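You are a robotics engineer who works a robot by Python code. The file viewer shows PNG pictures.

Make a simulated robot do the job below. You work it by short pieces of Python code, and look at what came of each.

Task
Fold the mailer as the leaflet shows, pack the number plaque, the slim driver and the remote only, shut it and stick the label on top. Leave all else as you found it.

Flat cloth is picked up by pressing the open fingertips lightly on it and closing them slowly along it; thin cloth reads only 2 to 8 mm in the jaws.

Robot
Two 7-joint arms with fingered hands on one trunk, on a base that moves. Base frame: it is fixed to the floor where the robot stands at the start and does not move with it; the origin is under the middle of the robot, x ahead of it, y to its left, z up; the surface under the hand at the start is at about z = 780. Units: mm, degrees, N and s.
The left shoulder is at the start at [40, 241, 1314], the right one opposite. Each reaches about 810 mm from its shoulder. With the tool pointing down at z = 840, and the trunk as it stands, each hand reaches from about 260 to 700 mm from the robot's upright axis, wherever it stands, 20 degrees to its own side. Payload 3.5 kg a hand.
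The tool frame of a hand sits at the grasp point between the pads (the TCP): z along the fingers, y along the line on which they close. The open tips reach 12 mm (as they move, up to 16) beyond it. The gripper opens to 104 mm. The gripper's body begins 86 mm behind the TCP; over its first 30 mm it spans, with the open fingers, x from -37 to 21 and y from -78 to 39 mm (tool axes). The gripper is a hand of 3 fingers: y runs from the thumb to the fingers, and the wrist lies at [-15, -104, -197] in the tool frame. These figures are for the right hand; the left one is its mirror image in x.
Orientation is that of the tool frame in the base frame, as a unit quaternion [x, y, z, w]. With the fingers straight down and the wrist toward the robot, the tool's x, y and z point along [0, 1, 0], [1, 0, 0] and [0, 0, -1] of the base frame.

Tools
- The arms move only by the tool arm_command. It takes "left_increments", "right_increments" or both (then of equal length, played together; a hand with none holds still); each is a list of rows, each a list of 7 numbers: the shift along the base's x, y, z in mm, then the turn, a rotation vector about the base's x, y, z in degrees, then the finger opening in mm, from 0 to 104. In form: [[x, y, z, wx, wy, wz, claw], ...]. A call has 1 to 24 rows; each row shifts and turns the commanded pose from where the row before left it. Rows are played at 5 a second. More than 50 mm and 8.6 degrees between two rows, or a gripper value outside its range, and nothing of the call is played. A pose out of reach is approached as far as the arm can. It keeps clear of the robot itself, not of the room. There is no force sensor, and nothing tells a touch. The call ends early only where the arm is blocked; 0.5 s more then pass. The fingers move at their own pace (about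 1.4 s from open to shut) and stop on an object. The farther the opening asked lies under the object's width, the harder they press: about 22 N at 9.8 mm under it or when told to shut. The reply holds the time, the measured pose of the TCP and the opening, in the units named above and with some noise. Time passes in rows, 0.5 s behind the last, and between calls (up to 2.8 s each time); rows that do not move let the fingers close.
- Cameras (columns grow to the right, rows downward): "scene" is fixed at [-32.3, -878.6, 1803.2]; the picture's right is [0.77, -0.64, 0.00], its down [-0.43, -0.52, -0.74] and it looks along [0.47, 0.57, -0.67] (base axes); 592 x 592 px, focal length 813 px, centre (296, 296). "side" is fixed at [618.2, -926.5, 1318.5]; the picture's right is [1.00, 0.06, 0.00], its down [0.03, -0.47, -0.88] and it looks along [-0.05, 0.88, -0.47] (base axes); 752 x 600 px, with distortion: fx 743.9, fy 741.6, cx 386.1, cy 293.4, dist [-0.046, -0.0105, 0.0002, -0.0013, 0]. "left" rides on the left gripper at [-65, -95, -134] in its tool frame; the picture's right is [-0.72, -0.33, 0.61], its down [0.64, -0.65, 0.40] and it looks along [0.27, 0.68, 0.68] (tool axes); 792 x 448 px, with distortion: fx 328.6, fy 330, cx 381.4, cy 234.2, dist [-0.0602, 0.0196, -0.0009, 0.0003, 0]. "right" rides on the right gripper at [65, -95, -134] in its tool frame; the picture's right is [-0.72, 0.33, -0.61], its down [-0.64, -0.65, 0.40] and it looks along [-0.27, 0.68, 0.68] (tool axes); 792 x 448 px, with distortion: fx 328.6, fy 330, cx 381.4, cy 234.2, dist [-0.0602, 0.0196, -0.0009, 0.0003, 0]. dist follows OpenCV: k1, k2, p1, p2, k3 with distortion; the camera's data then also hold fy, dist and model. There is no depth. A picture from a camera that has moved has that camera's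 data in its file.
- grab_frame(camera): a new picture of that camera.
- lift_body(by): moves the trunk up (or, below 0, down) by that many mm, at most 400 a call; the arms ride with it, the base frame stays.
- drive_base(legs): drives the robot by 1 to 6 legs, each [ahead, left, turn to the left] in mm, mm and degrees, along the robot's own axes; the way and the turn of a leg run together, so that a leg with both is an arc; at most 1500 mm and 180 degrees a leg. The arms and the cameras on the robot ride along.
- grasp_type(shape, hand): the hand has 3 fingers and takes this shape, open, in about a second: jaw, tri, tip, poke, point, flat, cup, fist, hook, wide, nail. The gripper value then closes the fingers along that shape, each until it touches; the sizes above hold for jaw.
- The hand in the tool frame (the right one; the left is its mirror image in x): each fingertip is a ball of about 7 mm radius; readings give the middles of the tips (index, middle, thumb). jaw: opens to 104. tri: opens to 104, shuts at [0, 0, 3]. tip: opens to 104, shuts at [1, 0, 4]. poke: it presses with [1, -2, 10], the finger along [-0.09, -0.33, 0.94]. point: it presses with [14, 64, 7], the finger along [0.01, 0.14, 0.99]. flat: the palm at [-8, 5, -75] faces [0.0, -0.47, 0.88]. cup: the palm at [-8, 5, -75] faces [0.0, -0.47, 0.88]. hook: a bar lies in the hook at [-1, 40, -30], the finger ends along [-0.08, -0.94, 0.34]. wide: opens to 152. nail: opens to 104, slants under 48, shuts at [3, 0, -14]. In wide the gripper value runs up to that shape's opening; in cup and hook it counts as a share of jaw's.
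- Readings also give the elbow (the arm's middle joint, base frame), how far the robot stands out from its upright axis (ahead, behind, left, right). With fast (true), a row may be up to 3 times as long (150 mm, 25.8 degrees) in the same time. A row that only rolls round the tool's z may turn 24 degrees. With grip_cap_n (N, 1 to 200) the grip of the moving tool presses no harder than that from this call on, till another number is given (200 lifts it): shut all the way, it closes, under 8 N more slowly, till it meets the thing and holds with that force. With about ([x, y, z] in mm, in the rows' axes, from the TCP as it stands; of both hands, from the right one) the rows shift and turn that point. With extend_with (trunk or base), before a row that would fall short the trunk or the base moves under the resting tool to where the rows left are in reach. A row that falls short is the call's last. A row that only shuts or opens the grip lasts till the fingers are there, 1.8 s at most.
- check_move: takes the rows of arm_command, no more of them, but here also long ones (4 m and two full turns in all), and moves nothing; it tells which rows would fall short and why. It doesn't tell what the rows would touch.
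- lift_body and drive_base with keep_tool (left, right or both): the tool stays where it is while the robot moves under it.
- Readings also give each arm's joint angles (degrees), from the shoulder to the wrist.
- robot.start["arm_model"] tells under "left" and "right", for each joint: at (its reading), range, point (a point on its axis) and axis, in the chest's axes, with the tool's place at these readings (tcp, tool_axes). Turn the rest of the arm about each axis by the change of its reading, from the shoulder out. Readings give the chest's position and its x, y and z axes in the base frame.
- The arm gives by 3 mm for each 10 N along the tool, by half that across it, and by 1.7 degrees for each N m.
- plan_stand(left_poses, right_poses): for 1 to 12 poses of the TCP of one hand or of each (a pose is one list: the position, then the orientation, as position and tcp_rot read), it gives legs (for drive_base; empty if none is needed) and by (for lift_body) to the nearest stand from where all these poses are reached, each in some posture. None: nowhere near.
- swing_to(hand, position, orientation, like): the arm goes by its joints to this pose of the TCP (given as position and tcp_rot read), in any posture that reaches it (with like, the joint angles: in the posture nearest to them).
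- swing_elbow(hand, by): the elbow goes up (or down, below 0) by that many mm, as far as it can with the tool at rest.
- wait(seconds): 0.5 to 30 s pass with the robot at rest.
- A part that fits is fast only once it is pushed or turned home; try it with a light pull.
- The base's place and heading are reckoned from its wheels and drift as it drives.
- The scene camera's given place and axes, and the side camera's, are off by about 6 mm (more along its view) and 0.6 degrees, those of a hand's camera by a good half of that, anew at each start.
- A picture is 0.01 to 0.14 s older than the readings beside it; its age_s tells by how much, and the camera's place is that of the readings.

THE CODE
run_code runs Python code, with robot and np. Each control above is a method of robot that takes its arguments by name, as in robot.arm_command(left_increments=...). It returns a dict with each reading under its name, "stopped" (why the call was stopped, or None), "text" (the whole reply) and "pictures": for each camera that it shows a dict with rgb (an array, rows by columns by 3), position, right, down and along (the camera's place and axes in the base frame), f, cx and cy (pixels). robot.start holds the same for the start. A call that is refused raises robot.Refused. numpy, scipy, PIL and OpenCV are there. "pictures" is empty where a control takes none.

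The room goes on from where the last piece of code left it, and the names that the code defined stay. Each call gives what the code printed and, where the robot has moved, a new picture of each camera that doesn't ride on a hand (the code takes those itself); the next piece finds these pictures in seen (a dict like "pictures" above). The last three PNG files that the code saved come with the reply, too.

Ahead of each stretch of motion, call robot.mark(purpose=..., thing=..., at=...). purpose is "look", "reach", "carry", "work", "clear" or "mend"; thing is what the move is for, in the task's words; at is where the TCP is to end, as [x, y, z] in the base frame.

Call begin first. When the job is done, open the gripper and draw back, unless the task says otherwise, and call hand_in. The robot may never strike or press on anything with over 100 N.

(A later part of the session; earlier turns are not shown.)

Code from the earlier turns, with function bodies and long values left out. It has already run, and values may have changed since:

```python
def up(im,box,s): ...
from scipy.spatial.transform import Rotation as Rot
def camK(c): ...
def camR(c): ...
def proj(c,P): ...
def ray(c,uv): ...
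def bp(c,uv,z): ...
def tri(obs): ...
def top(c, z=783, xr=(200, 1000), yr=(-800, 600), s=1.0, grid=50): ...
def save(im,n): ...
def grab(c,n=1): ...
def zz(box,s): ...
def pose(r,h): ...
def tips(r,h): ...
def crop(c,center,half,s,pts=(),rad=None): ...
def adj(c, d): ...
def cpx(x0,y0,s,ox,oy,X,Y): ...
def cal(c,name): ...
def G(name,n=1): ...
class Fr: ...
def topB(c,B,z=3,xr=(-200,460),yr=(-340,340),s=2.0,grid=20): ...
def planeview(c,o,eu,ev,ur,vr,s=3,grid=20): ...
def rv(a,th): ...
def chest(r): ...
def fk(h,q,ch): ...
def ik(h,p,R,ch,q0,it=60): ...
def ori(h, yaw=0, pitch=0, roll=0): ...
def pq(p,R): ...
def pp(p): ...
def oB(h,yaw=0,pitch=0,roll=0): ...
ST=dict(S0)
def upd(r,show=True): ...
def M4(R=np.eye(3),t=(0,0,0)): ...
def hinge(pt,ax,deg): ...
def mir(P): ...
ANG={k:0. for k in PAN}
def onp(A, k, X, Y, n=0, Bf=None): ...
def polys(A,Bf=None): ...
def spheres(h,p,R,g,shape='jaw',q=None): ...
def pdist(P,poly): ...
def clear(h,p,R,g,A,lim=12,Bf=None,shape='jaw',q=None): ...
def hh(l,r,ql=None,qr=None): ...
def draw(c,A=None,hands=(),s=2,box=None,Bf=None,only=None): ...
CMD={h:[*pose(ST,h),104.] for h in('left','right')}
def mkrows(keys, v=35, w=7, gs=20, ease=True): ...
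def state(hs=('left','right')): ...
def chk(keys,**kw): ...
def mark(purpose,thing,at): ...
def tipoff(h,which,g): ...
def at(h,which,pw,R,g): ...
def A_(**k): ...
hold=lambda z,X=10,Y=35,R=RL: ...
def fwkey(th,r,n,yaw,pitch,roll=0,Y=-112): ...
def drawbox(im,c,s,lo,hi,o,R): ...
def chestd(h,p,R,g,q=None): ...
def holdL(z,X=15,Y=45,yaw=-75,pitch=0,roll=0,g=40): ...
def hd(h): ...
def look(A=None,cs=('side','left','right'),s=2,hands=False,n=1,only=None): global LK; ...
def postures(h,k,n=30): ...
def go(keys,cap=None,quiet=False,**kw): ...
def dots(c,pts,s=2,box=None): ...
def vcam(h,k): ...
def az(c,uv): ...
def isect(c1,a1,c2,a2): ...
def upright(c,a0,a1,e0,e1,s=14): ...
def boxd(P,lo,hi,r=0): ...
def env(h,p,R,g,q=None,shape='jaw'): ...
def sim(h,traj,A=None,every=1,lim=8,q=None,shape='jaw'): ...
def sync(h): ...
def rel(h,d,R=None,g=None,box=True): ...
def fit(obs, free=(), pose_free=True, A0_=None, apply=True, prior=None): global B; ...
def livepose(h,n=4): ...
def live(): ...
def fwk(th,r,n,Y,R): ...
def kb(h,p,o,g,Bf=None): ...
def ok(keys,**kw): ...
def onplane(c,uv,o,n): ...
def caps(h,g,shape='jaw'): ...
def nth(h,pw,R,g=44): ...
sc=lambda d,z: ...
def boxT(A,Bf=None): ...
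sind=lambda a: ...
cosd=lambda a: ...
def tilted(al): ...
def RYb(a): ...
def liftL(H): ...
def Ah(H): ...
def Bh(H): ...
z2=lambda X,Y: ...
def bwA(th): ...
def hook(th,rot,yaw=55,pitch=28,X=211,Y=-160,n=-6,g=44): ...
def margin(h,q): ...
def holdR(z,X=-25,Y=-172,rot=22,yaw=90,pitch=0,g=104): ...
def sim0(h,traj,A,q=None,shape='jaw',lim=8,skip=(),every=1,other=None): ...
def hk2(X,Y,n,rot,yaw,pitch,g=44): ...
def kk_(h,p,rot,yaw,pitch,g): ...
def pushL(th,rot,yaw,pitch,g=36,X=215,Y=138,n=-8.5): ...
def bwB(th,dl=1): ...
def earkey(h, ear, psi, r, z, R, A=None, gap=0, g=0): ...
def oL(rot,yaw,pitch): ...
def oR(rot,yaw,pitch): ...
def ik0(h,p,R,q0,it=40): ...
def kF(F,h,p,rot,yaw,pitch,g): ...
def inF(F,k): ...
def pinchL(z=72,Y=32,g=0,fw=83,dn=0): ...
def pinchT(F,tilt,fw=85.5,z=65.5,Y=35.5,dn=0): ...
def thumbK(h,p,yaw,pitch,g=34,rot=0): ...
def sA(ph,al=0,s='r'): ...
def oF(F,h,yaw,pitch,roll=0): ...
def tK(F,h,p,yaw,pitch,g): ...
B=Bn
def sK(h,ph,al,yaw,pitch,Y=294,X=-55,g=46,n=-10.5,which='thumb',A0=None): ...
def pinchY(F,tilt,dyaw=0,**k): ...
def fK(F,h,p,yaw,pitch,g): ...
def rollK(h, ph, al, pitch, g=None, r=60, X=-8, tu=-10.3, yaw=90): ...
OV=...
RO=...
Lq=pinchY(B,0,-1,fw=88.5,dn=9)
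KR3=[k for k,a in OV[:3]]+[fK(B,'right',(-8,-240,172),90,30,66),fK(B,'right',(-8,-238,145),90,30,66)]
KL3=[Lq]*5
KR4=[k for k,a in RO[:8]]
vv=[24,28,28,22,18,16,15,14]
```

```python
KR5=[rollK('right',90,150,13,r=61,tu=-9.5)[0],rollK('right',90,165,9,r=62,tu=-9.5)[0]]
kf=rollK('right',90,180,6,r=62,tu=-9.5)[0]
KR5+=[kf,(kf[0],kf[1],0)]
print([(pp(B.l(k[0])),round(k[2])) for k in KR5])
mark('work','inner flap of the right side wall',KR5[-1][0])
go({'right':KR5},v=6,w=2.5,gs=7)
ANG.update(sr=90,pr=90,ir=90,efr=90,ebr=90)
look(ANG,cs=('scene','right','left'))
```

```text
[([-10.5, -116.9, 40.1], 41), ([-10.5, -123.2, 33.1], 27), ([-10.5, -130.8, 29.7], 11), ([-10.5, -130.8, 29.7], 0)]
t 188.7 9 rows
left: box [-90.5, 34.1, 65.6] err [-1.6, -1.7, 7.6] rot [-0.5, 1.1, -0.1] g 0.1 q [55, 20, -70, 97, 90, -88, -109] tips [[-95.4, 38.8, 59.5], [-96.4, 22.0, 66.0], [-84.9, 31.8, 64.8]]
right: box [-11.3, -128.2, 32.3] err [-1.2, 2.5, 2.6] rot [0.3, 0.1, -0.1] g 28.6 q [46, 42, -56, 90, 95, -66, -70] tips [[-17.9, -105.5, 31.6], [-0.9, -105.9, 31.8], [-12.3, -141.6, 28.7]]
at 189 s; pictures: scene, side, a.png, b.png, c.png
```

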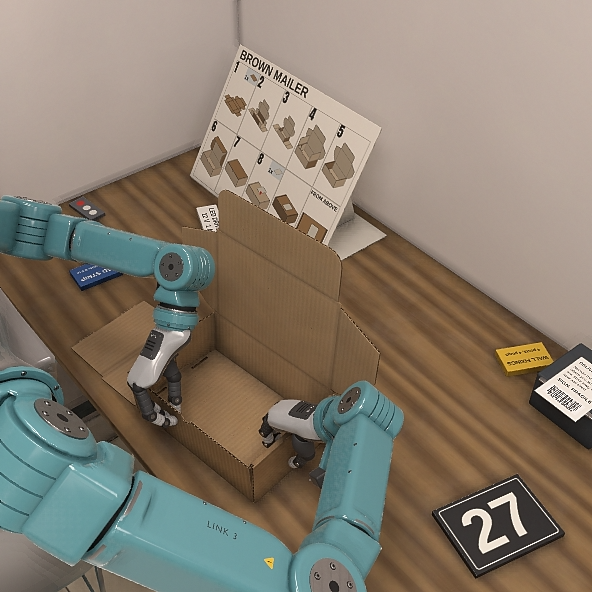

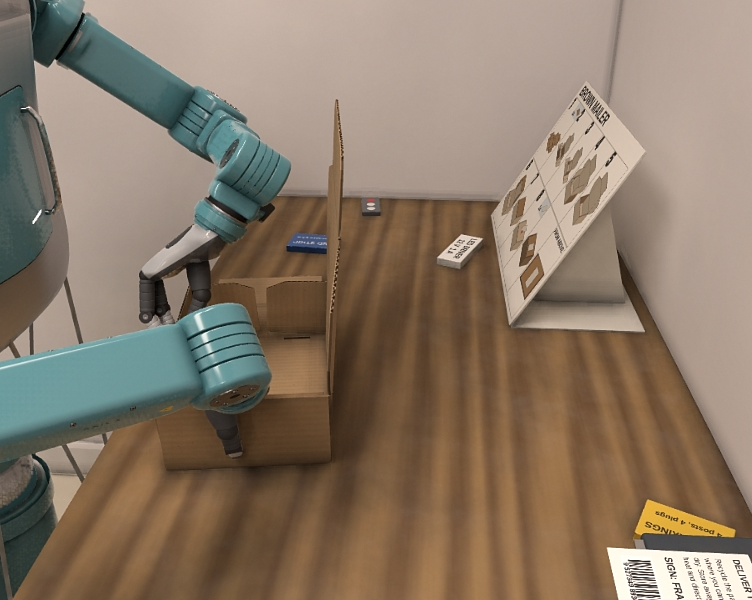

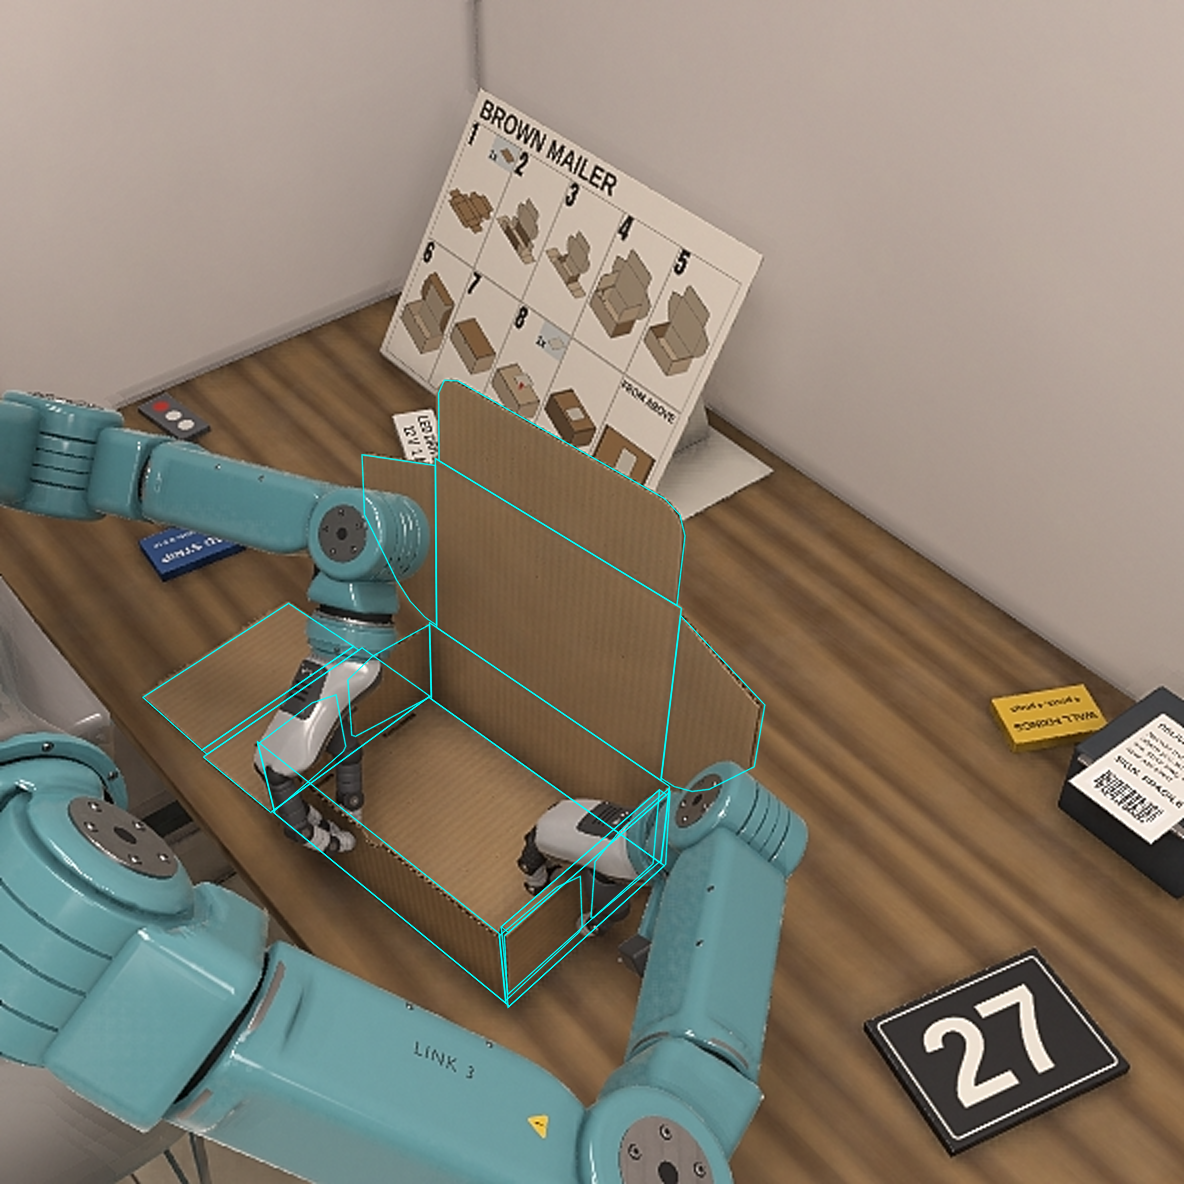

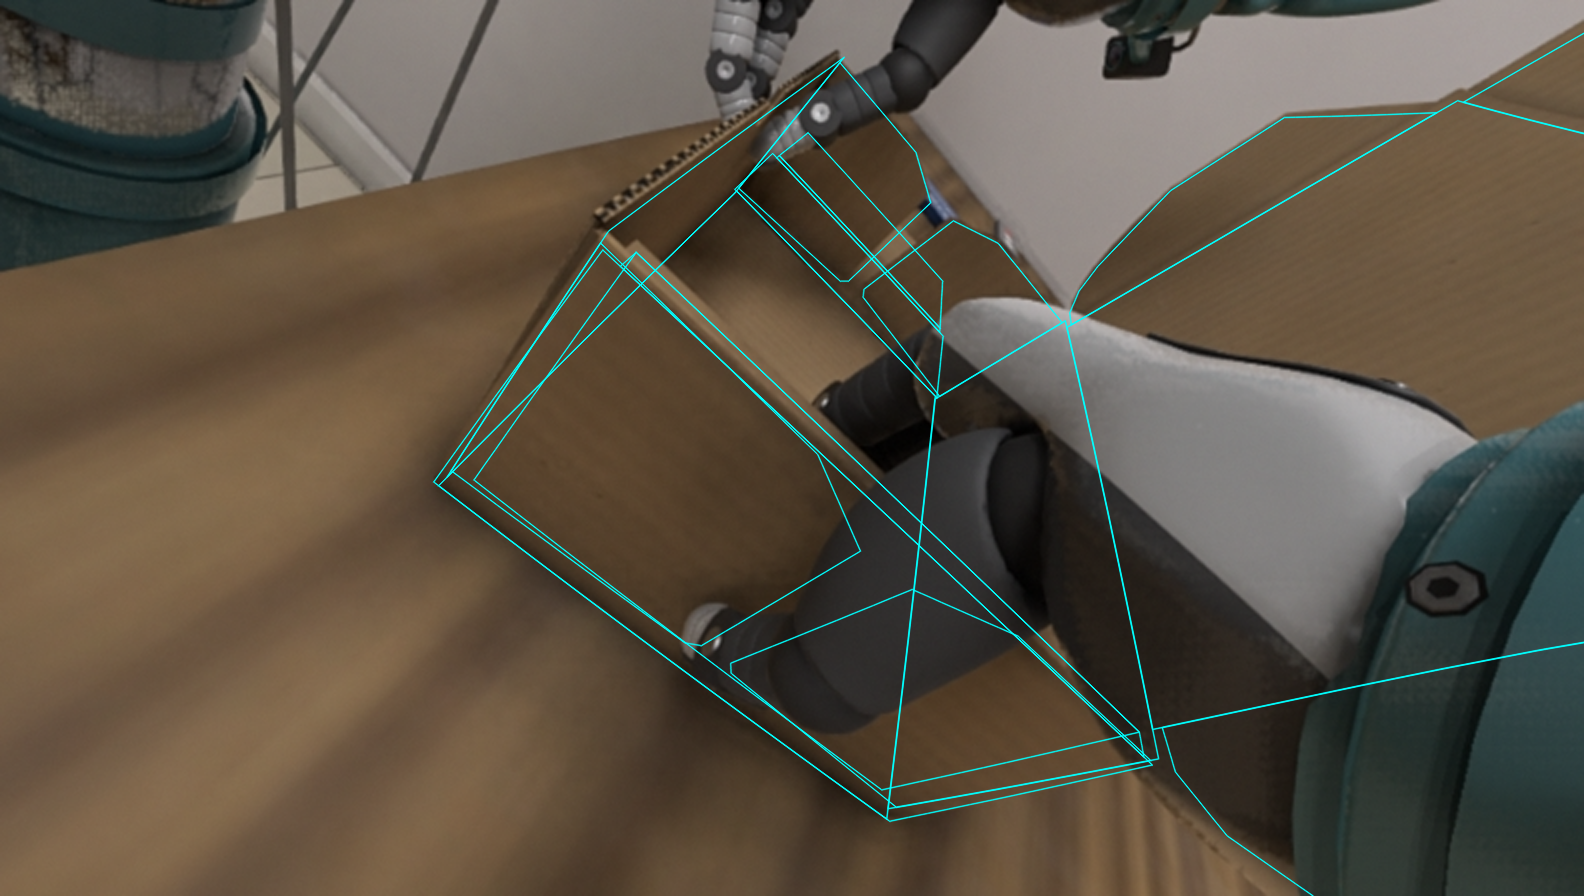

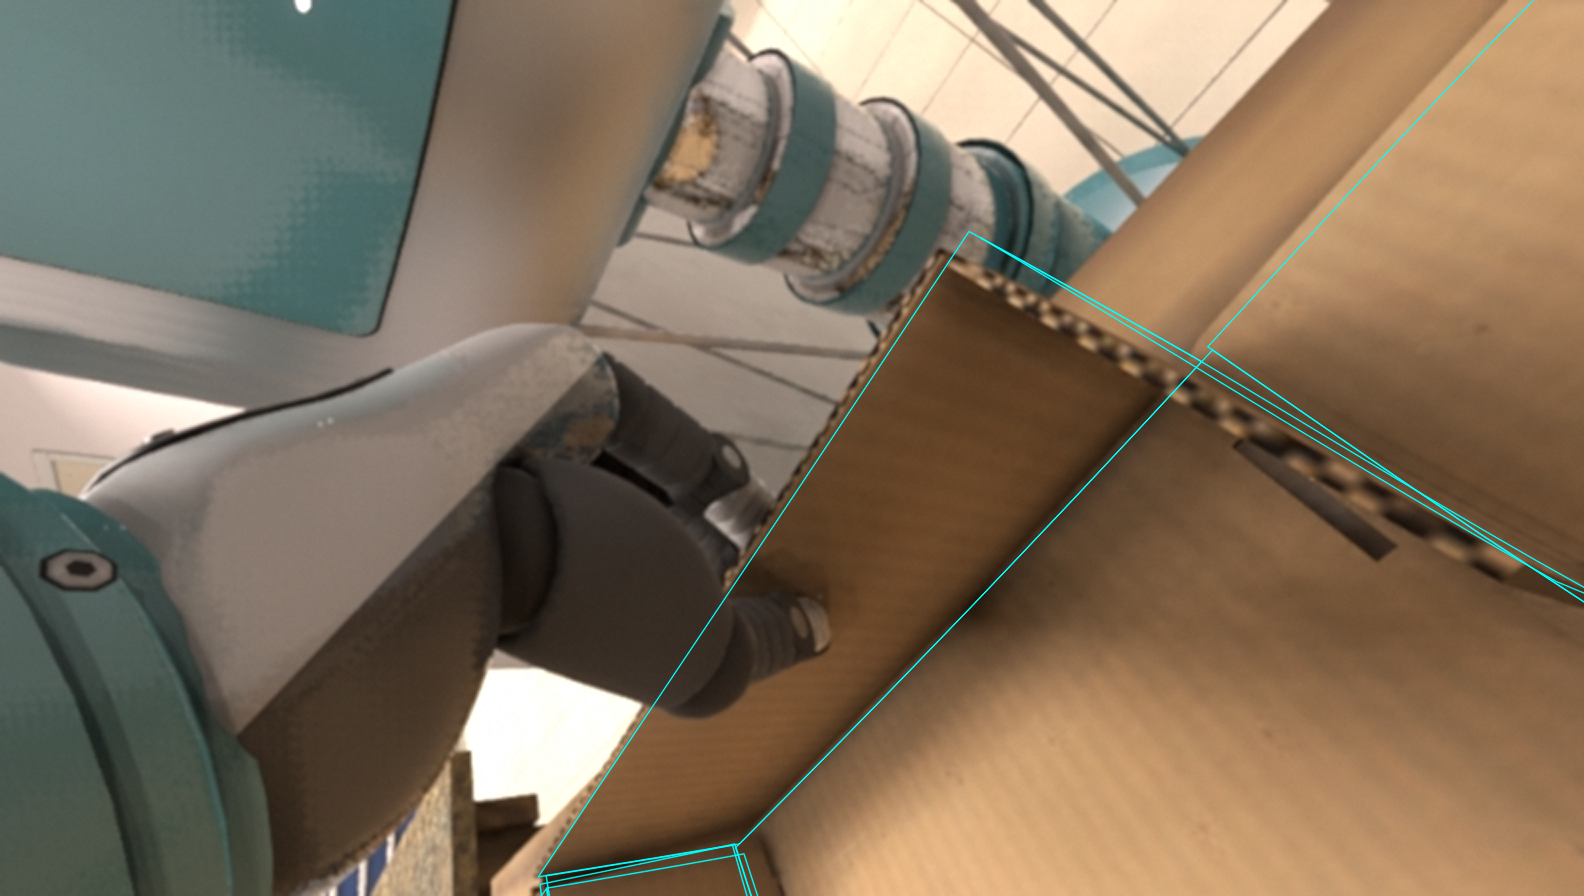

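```python
r=robot.grab_frame(camera='left'); print(r['text'][:1500])
cl=G('left',4); cr=G('right',4)
save(up(cl['rgb'],(240,380,440,448),7),'a.png')
save(up(cr['rgb'],(200,80,480,280),5),'b.png')
for al in(160,165,170,175,180):
    a=A_(pr=al/2,ir=al/2); print(al,pp(proj(cl,onp(a,'ir',-81,-314.5,-1.5))),pp(B.l(onp(a,'ir',-81,-318,0))))
```

```text
taken
160 [381.2, 411.6] [-81.0, -96.5, 6.1]
165 [379.9, 415.0] [-81.0, -103.9, 3.5]
170 [377.9, 418.5] [-81.0, -111.5, 1.5]
175 [375.4, 422.0] [-81.0, -119.2, 0.1]
180 [372.2, 425.7] [-81.0, -127.0, -0.5]
at 189 s; pictures: a.png, b.png
```

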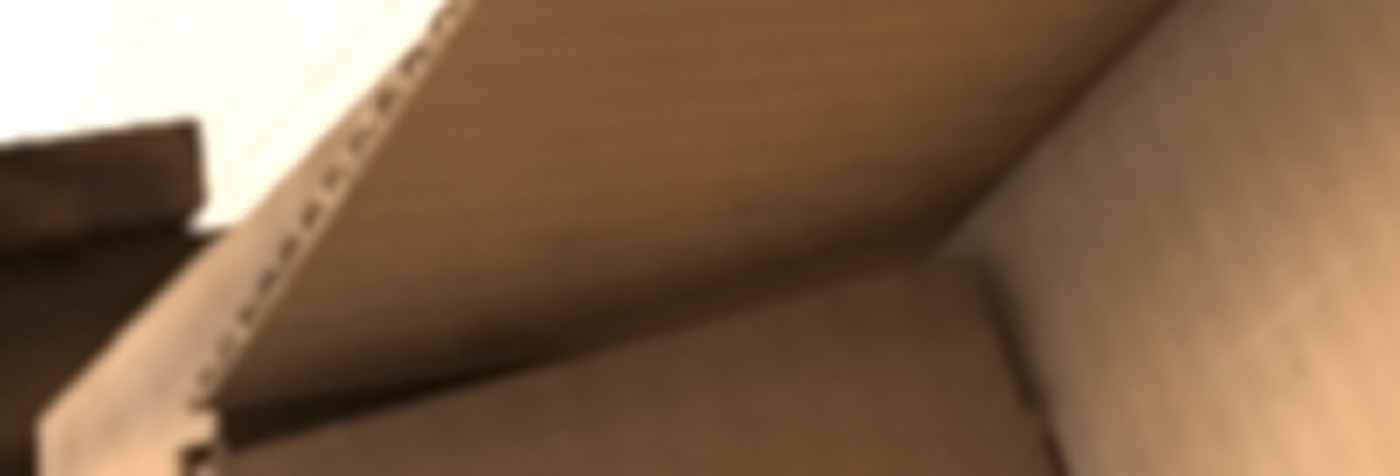

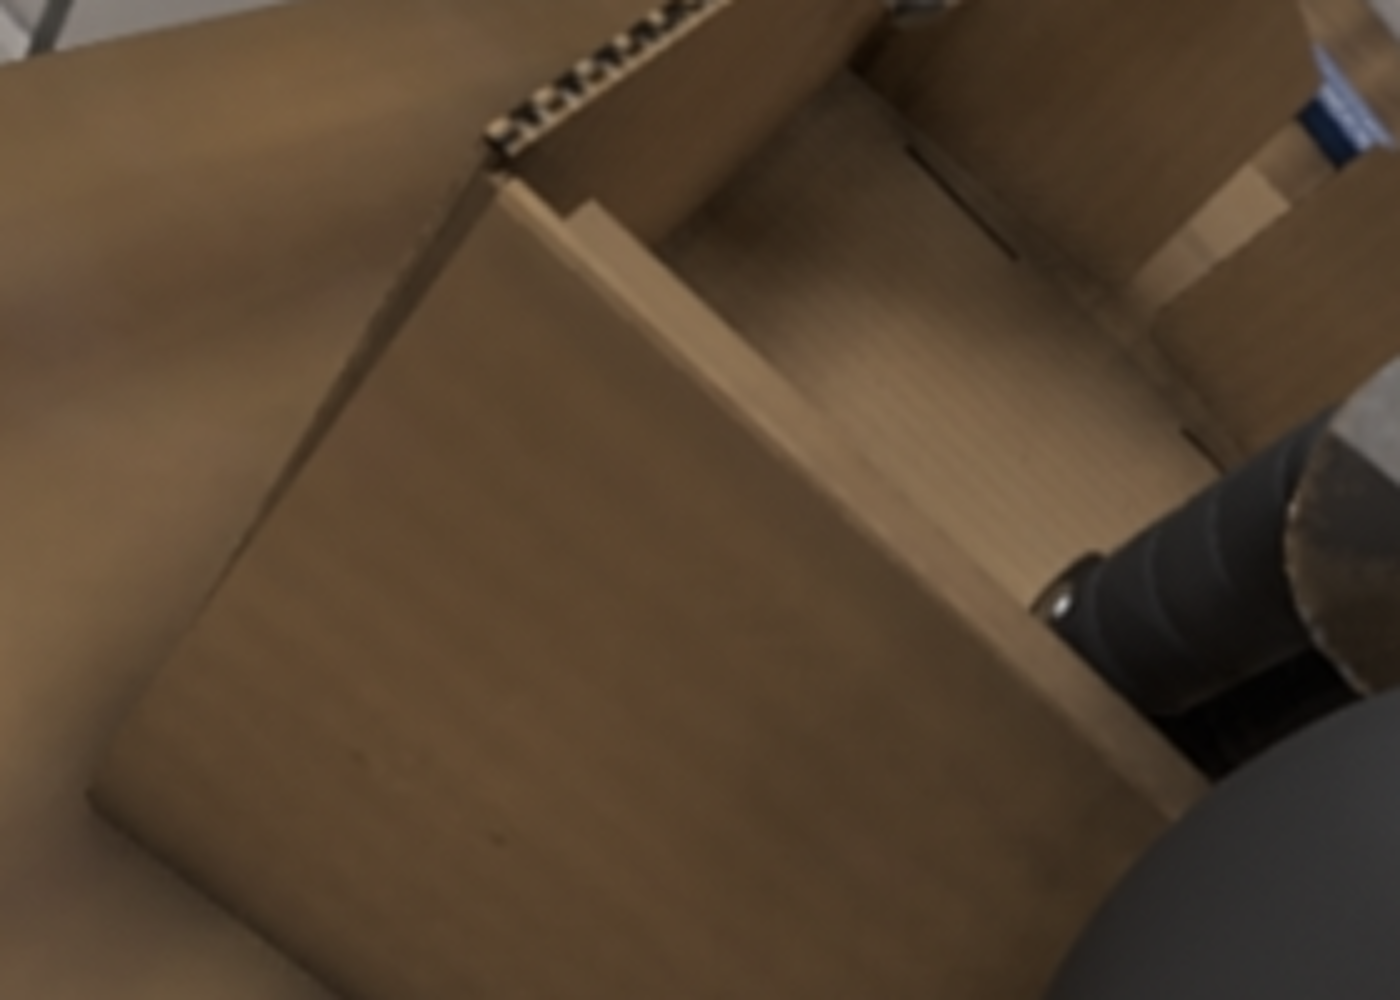

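```python
def pitchAbout(h,k,piv,d,dz=0,du=0,g=None):
    m=1 if h=='right' else -1
    Rr=B.R@rv(np.array([1.,0,0]),np.radians(d*m))@B.R.T
    return (piv+Rr@(k[0]-piv)+B.R@np.array([0,m*du,dz]),Rr@k[1],k[2] if g is None else g)
piv=B.w([-11,-135.5,28.7])
k=pitchAbout('right',CMD['right'],piv,7,dz=2.5,du=1.0)
print(pp(B.l(k[0])),np.degrees(Rot.from_matrix(k[1]@oB('right',90,13).T).magnitude()))
mark('work','tabs of the right inner flap',k[0])
go({'right':[k]},v=4,w=2,cap=200)
```

```text
[-10.5, -130.0, 32.8] 6.988346271177808e-15
t 190.2 5 rows
left: box [-90.5, 34.1, 65.6] err [-1.6, -1.7, 7.6] rot [-0.4, 1.0, -0.1] g 0.1 q [55, 20, -70, 97, 90, -88, -109] tips [[-95.4, 38.8, 59.5], [-96.4, 22.0, 65.9], [-84.9, 31.8, 64.8]]
right: box [-10.7, -128.1, 33.2] err [-0.5, 1.8, 0.4] rot [-0.2, -0.0, 0.0] g 26.8 q [44, 42, -53, 87, 102, -66, -78] tips [[-16.7, -108.8, 34.9], [1.0, -107.0, 35.1], [-10.3, -140.6, 29.4]]
at 190 s; pictures: scene, side
```

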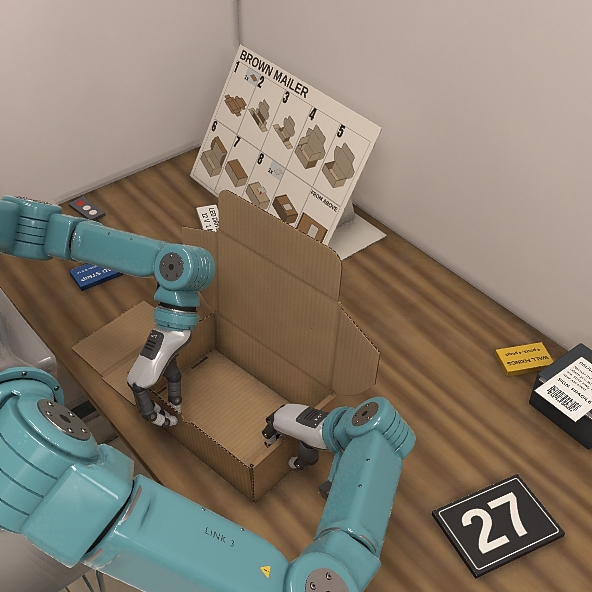

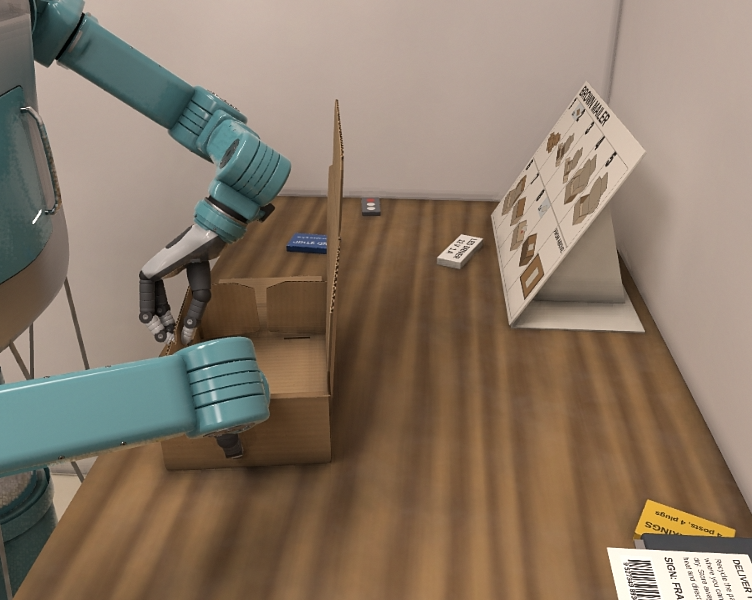

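```python
cl2=G('left',4); cr2=G('right',4)
def boost(im,gam=0.6):
    x=(im.astype(float)/255)**gam; lo,hi=np.percentile(x,1),np.percentile(x,90); return (np.clip((x-lo)/(hi-lo),0,1)*255).astype(np.uint8)
save(np.vstack([boost(up(cl['rgb'],(250,385,430,448),8)),boost(up(cl2['rgb'],(250,385,430,448),8))]),'a.png')
save(draw(cr2,ANG,[],3,box=(200,0,700,448)),'b.png')
print({k:v for k,v in ST.items() if k.startswith('right')}.keys()); print(ST['text'][:2500])
```

```text
dict_keys(['right_position', 'right_tcp_rot', 'right_gripper_width', 'right_shape', 'right_fingertips', 'right_joint angles', 'right_elbow', 'right hand out of reach, approached as far as the arm can', "right joints allow a turn about the tool's z of"])
t: 190.2
left_position: [323.2, -167.2, 845.6]
left_tcp_rot: [0.742, -0.646, 0.143, 0.104]
left_gripper_width: 0.1
left_shape: jaw
left_fingertips: [[-6.5, 5.1, 3.9], [11.5, 5.9, 3.7], [1.8, -5.6, 1.7]]
left_joint angles: [55.2, 19.7, -70.0, 97.2, 90.5, -88.0, -109.2]
left_elbow: [287.5, 150.0, 1020.4]
right_position: [425.5, -316.2, 813.2]
right_tcp_rot: [-0.072, 0.991, 0.111, -0.008]
right_gripper_width: 26.8
right_shape: jaw
right_fingertips: [[6.0, 19.2, 2.6], [-11.7, 21.0, 2.8], [-0.4, -13.0, 0.9]]
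right_joint angles: [43.5, 42.3, -53.2, 86.7, 102.3, -66.5, -77.8]
right_elbow: [219.6, -592.2, 1027.2]
right joints allow a turn about the tool's z of: [160.0, -130.0]
trunk travel left (down, up): [-307.0, 447.0]
robot x, y, heading: [-1.1, -166.9, 0.1]
stands out: [508.0, 240.0, 383.0, 503.0]
chest position: [42.1, -168.4, 1214.7]
chest axes: [[0.9927, 0.0038, -0.1208], [-0.0038, 1.0, 0.0001], [0.1208, 0.0003, 0.9927]]
at 191 s; pictures: a.png, b.png
```

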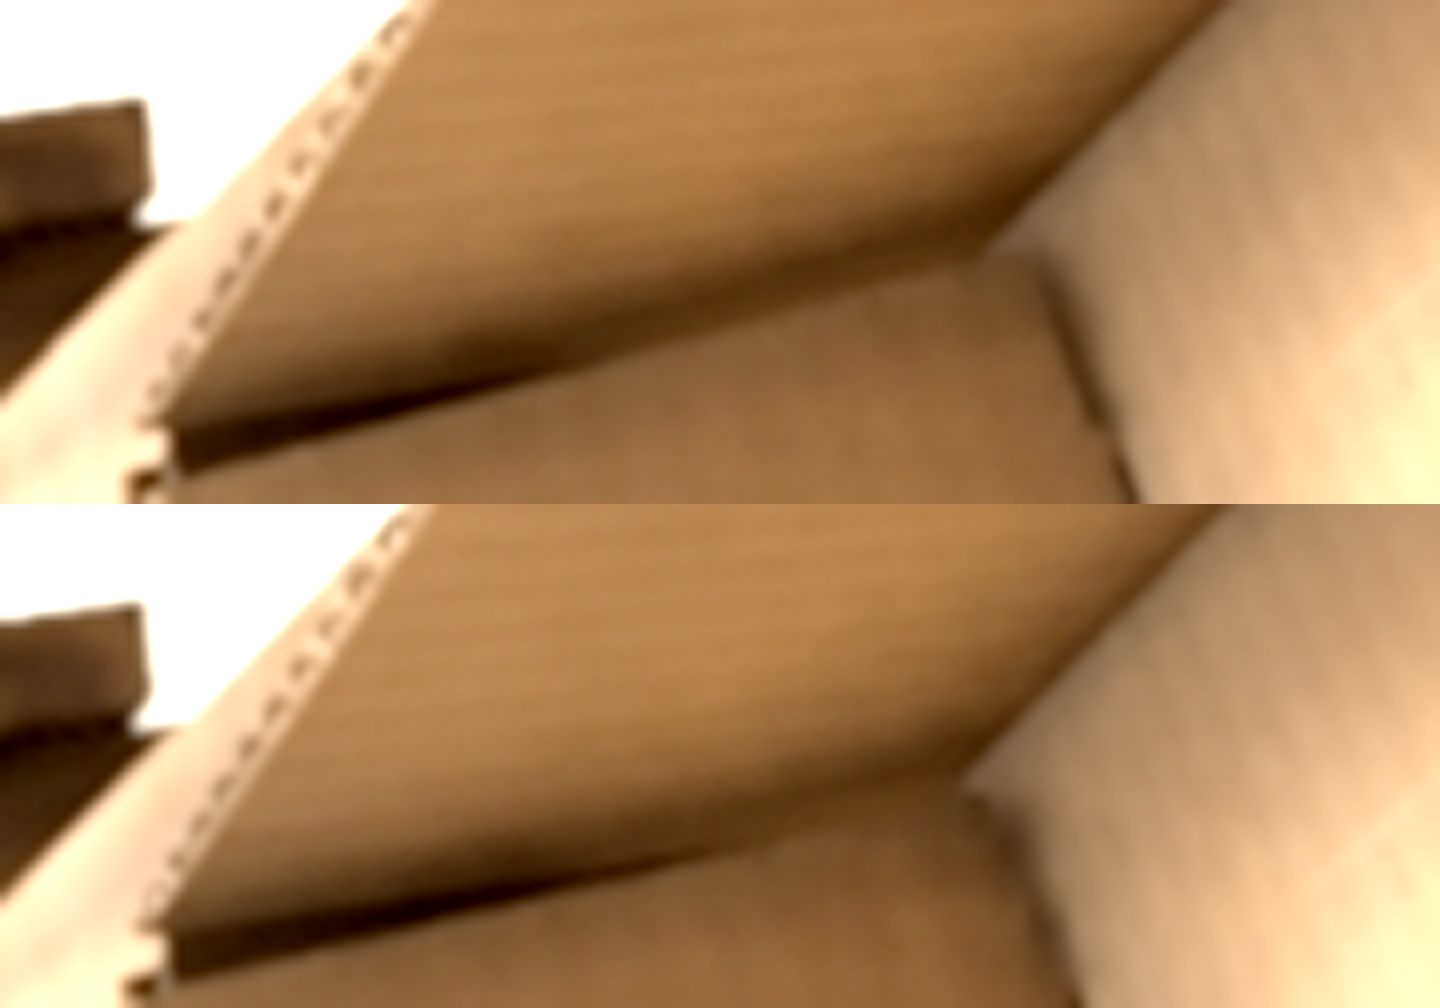

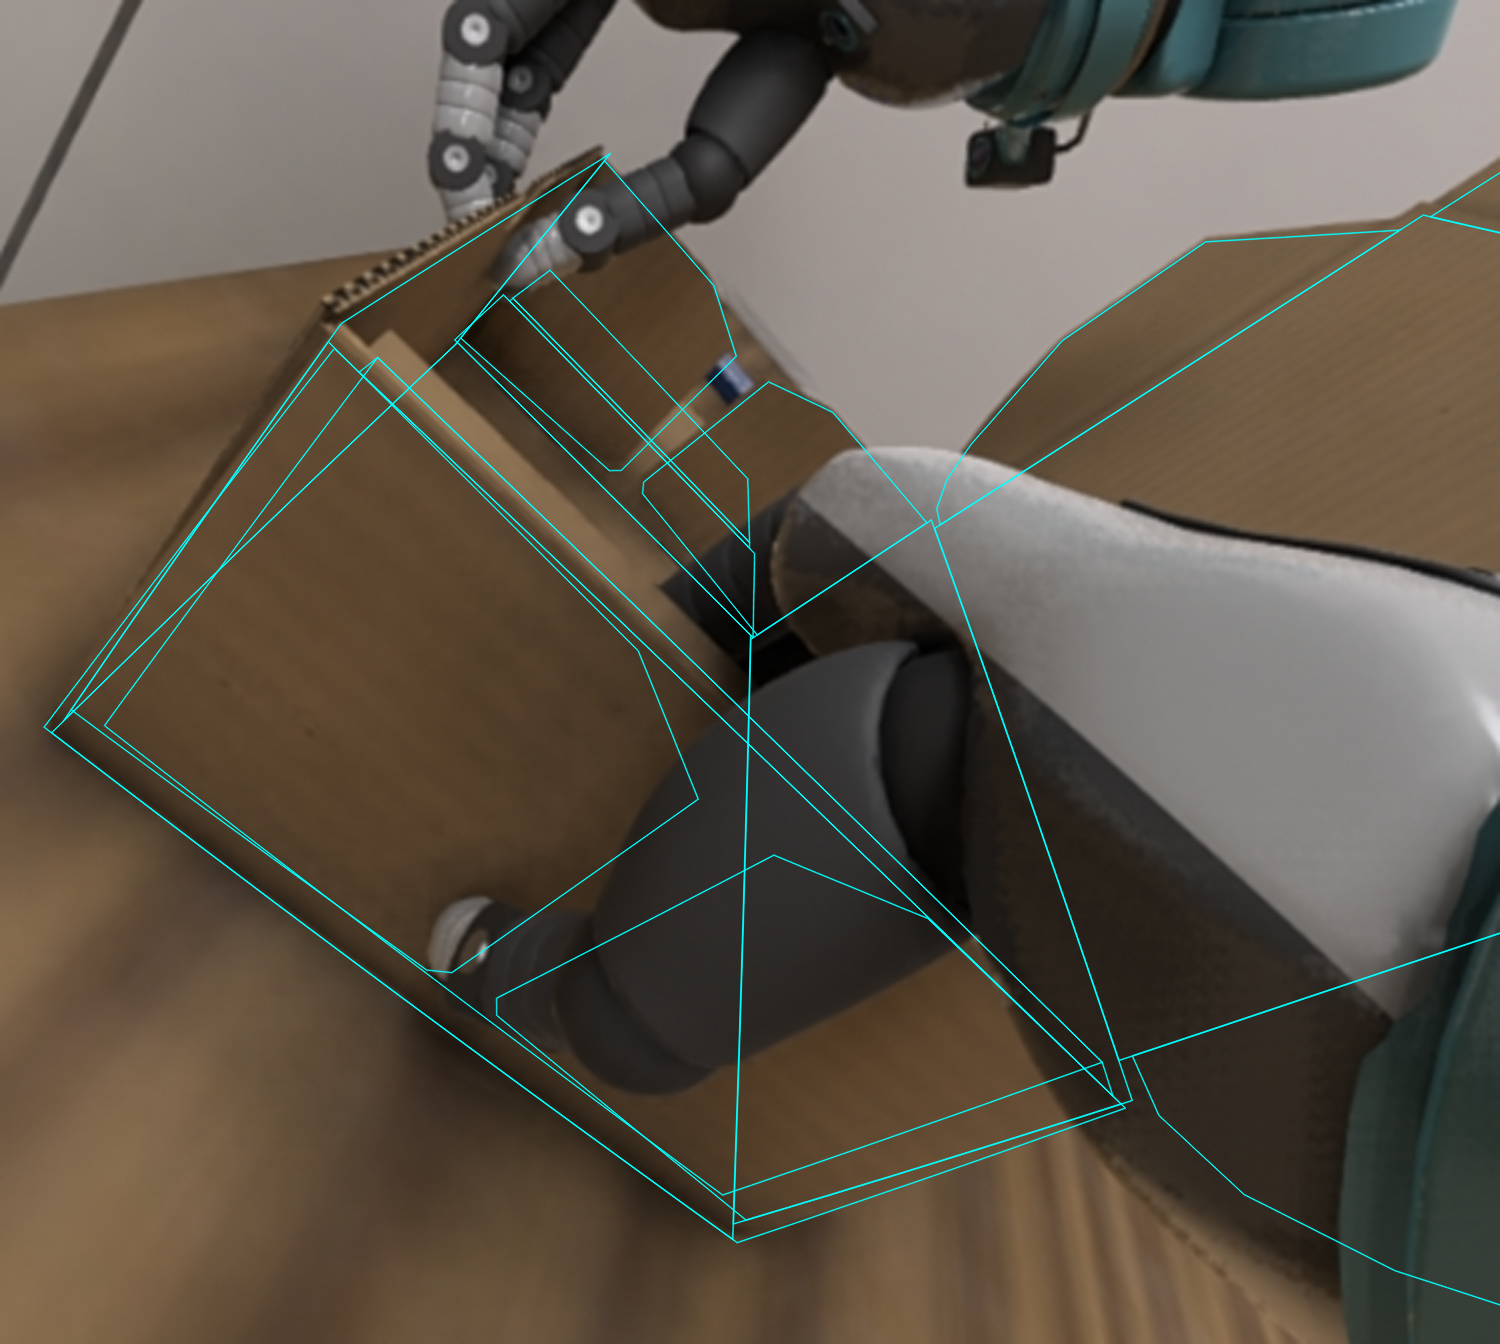

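```python
def wK(h,u,z,pitch,g,X=-10.5):
    m=-1 if h=='right' else 1
    return (B.w([X,m*(134-u),z]),oB(h,-m*90,pitch,0),g)
k0=(CMD['right'][0]+B.R@np.array([0,3,0.]),CMD['right'][1],32)
k2=wK('right',9.0,23.5,2,31); k3=wK('right',5.5,23.5,2,0)
k4=pitchAbout('right',k3,B.w([-11,-135.5,20.5]),11,dz=0.3,du=-2.5)
print(pp(B.l(k4[0])))
a=A_(pr=71,ir=99.5)
for k in(k2,k3,k4): print(clear('right',k[0],k[1],max(k[2],20),a,lim=5))
mark('work','tabs of the right inner flap',k4[0])
def play(keysn,cap=None):
    # keysn: {hand:[(key,nrows),...]} linear pieces
    args={};last={}
    for h,ks in keysn.items():
        cur=tuple(CMD[h]); rows=[]
        for k,n in ks:
            dp=(k[0]-cur[0])/n; dr=np.degrees(Rot.from_matrix(k[1]@cur[1].T).as_rotvec())/n
            rows+=[np.r_[dp,dr,k[2]] for i in range(n)]; cur=k
        args[h+'_increments']=np.round(rows,3).tolist(); last[h]=list(cur)
    if cap: args['grip_cap_n']=cap
    r=upd(robot.arm_command(**args))
    for h in last: CMD[h]=last[h] if not r.get('stopped') else [*pose(ST,h),last[h][2]]
    print('t',ST['t']); state()
play({'right':[(k0,1),(k2,3),(k3,3),(k4,3)]})
cl3=G('left',4); cr3=G('right',4)
save(np.vstack([boost(up(cl2['rgb'],(250,385,430,448),8)),boost(up(cl3['rgb'],(250,385,430,448),8))]),'a.png')
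save(draw(cr3,ANG,[],3,box=(200,0,700,448)),'b.png')
```

```text
[-10.5, -131.7, 25.1]
{'sr:thumb': 3.7, 'pr:thumb': 5.0, 'ir:index': 4.2, 'ir:middle': 4.1}
{'sr:thumb': 2.4, 'ir:index': -4.7, 'ir:middle': -4.8}
{'sr:thumb': 4.6, 'pr:palm': 4.2, 'pr:index': 0.8, 'ir:palm': 4.2, 'ir:index': -6.8, 'ir:middle': -6.8}
t 193.5
left: box [-90.1, 34.2, 65.9] err [-1.2, -1.5, 7.9] rot [-0.4, 1.0, 0.1] g 0.1 q [55, 20, -70, 97, 90, -88, -109] tips [[-95.0, 39.0, 59.8], [-95.9, 22.4, 66.9], [-84.4, 32.0, 65.1]]
right: box [-10.3, -131.5, 24.4] err [0.2, 0.3, -0.7] rot [-0.1, 0.4, 0.3] g 12.4 q [44, 42, -54, 84, 104, -66, -80] tips [[-15.2, -121.1, 23.1], [0.5, -120.3, 23.5], [-11.6, -139.3, 21.5]]
at 193 s; pictures: scene, side, a.png, b.png
```

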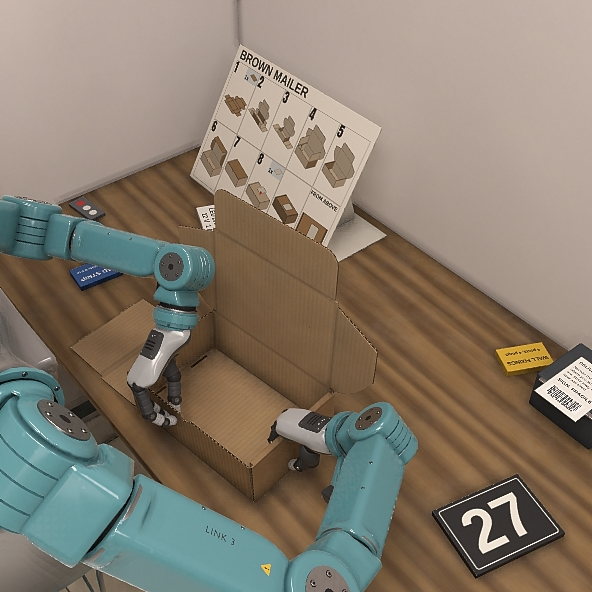

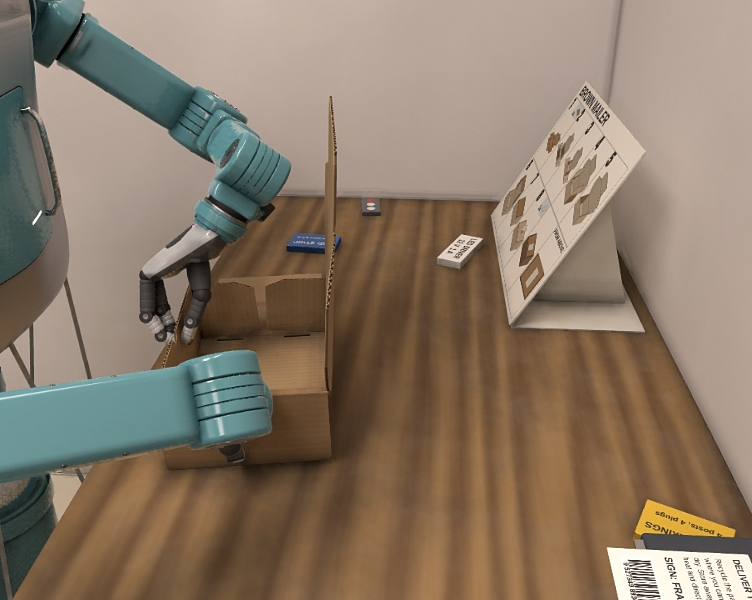

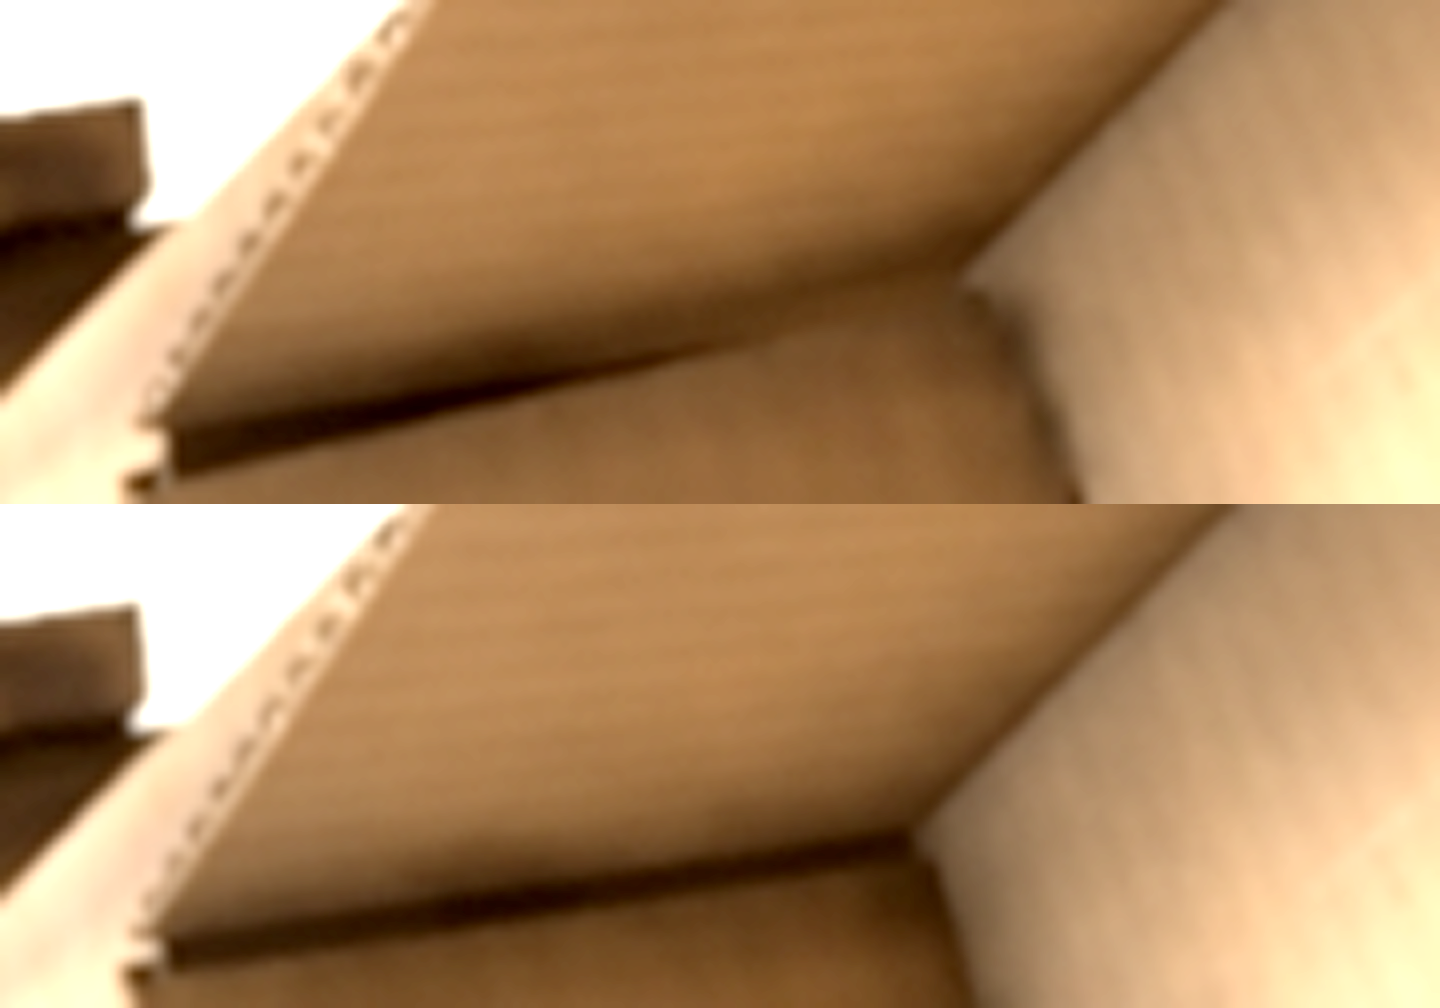

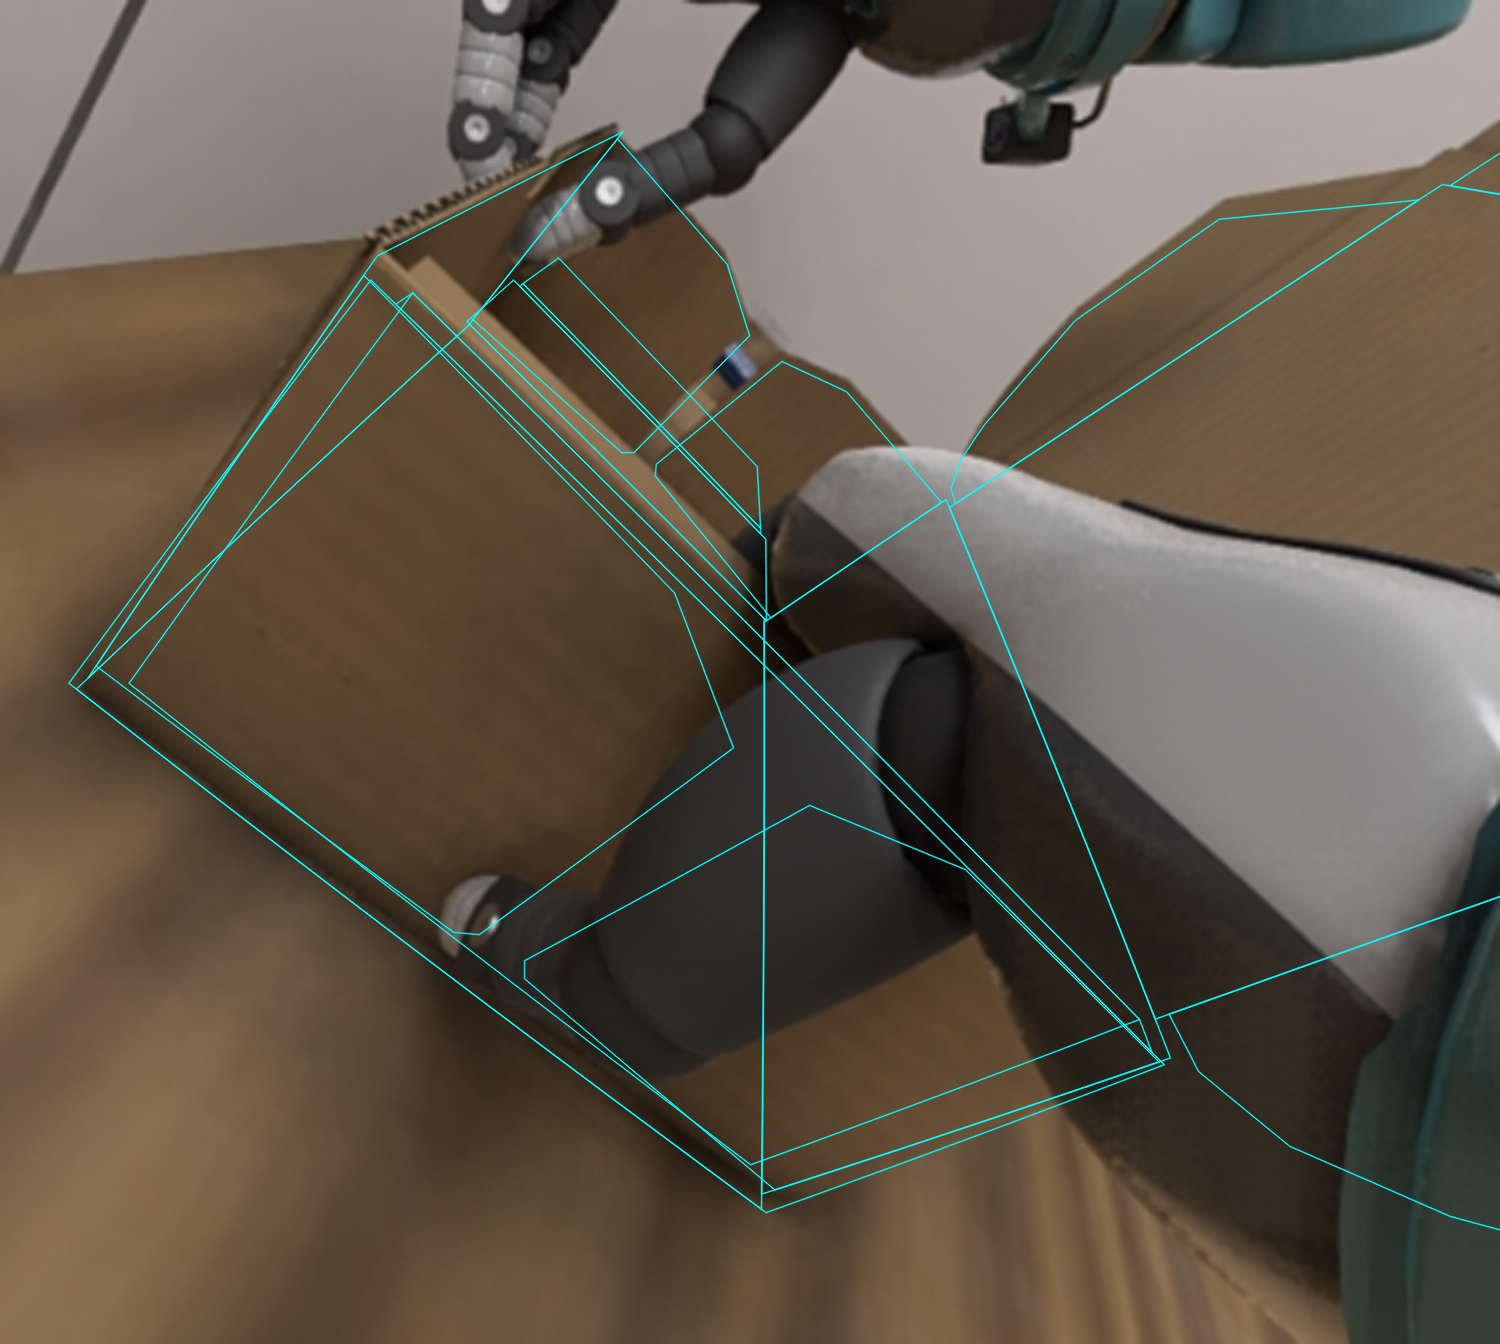

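```python
k5=pitchAbout('right',CMD['right'],B.w([-11,-130.5,22]),-9,dz=-4.0)
print(pp(B.l(k5[0])))
mark('work','tabs of the right inner flap',k5[0])
play({'right':[(k5,4)]})
cl4=G('left',4); cr4=G('right',4)
save(np.vstack([boost(up(cl3['rgb'],(250,385,430,448),8)),boost(up(cl4['rgb'],(250,385,430,448),8))]),'a.png')
def cropAt(c,pw,r=35,s=10):
    u,v=proj(c,pw); u=int(np.clip(u,r,c['rgb'].shape[1]-r)); v=int(np.clip(v,r,c['rgb'].shape[0]-r)); return up(c['rgb'],(u-r,v-r,u+r,v+r),s)
pw=B.w([-80,-131,89])
save(np.vstack([np.hstack([cropAt(cr,pw),cropAt(cr2,pw)]),np.hstack([cropAt(cr3,pw),cropAt(cr4,pw)])]),'b.png')
save(draw(G('side'),ANG,[],2),'c.png')
```

```text
[-10.5, -131.2, 21.2]
t 194.7
left: box [-89.6, 34.6, 66.3] err [-0.8, -1.1, 8.3] rot [-0.3, 1.0, 0.2] g 0.1 q [55, 20, -70, 97, 90, -88, -109] tips [[-94.5, 39.3, 60.2], [-95.4, 22.7, 67.3], [-84.0, 32.3, 65.5]]
right: box [-8.9, -130.3, 23.0] err [1.5, 1.2, 1.8] rot [0.3, -0.2, 0.2] g 10.3 q [47, 42, -58, 90, 93, -65, -70] tips [[-15.2, -121.0, 21.0], [2.5, -120.5, 20.3], [-9.7, -139.0, 21.1]]
at 195 s; pictures: scene, side, a.png, b.png, c.png
```

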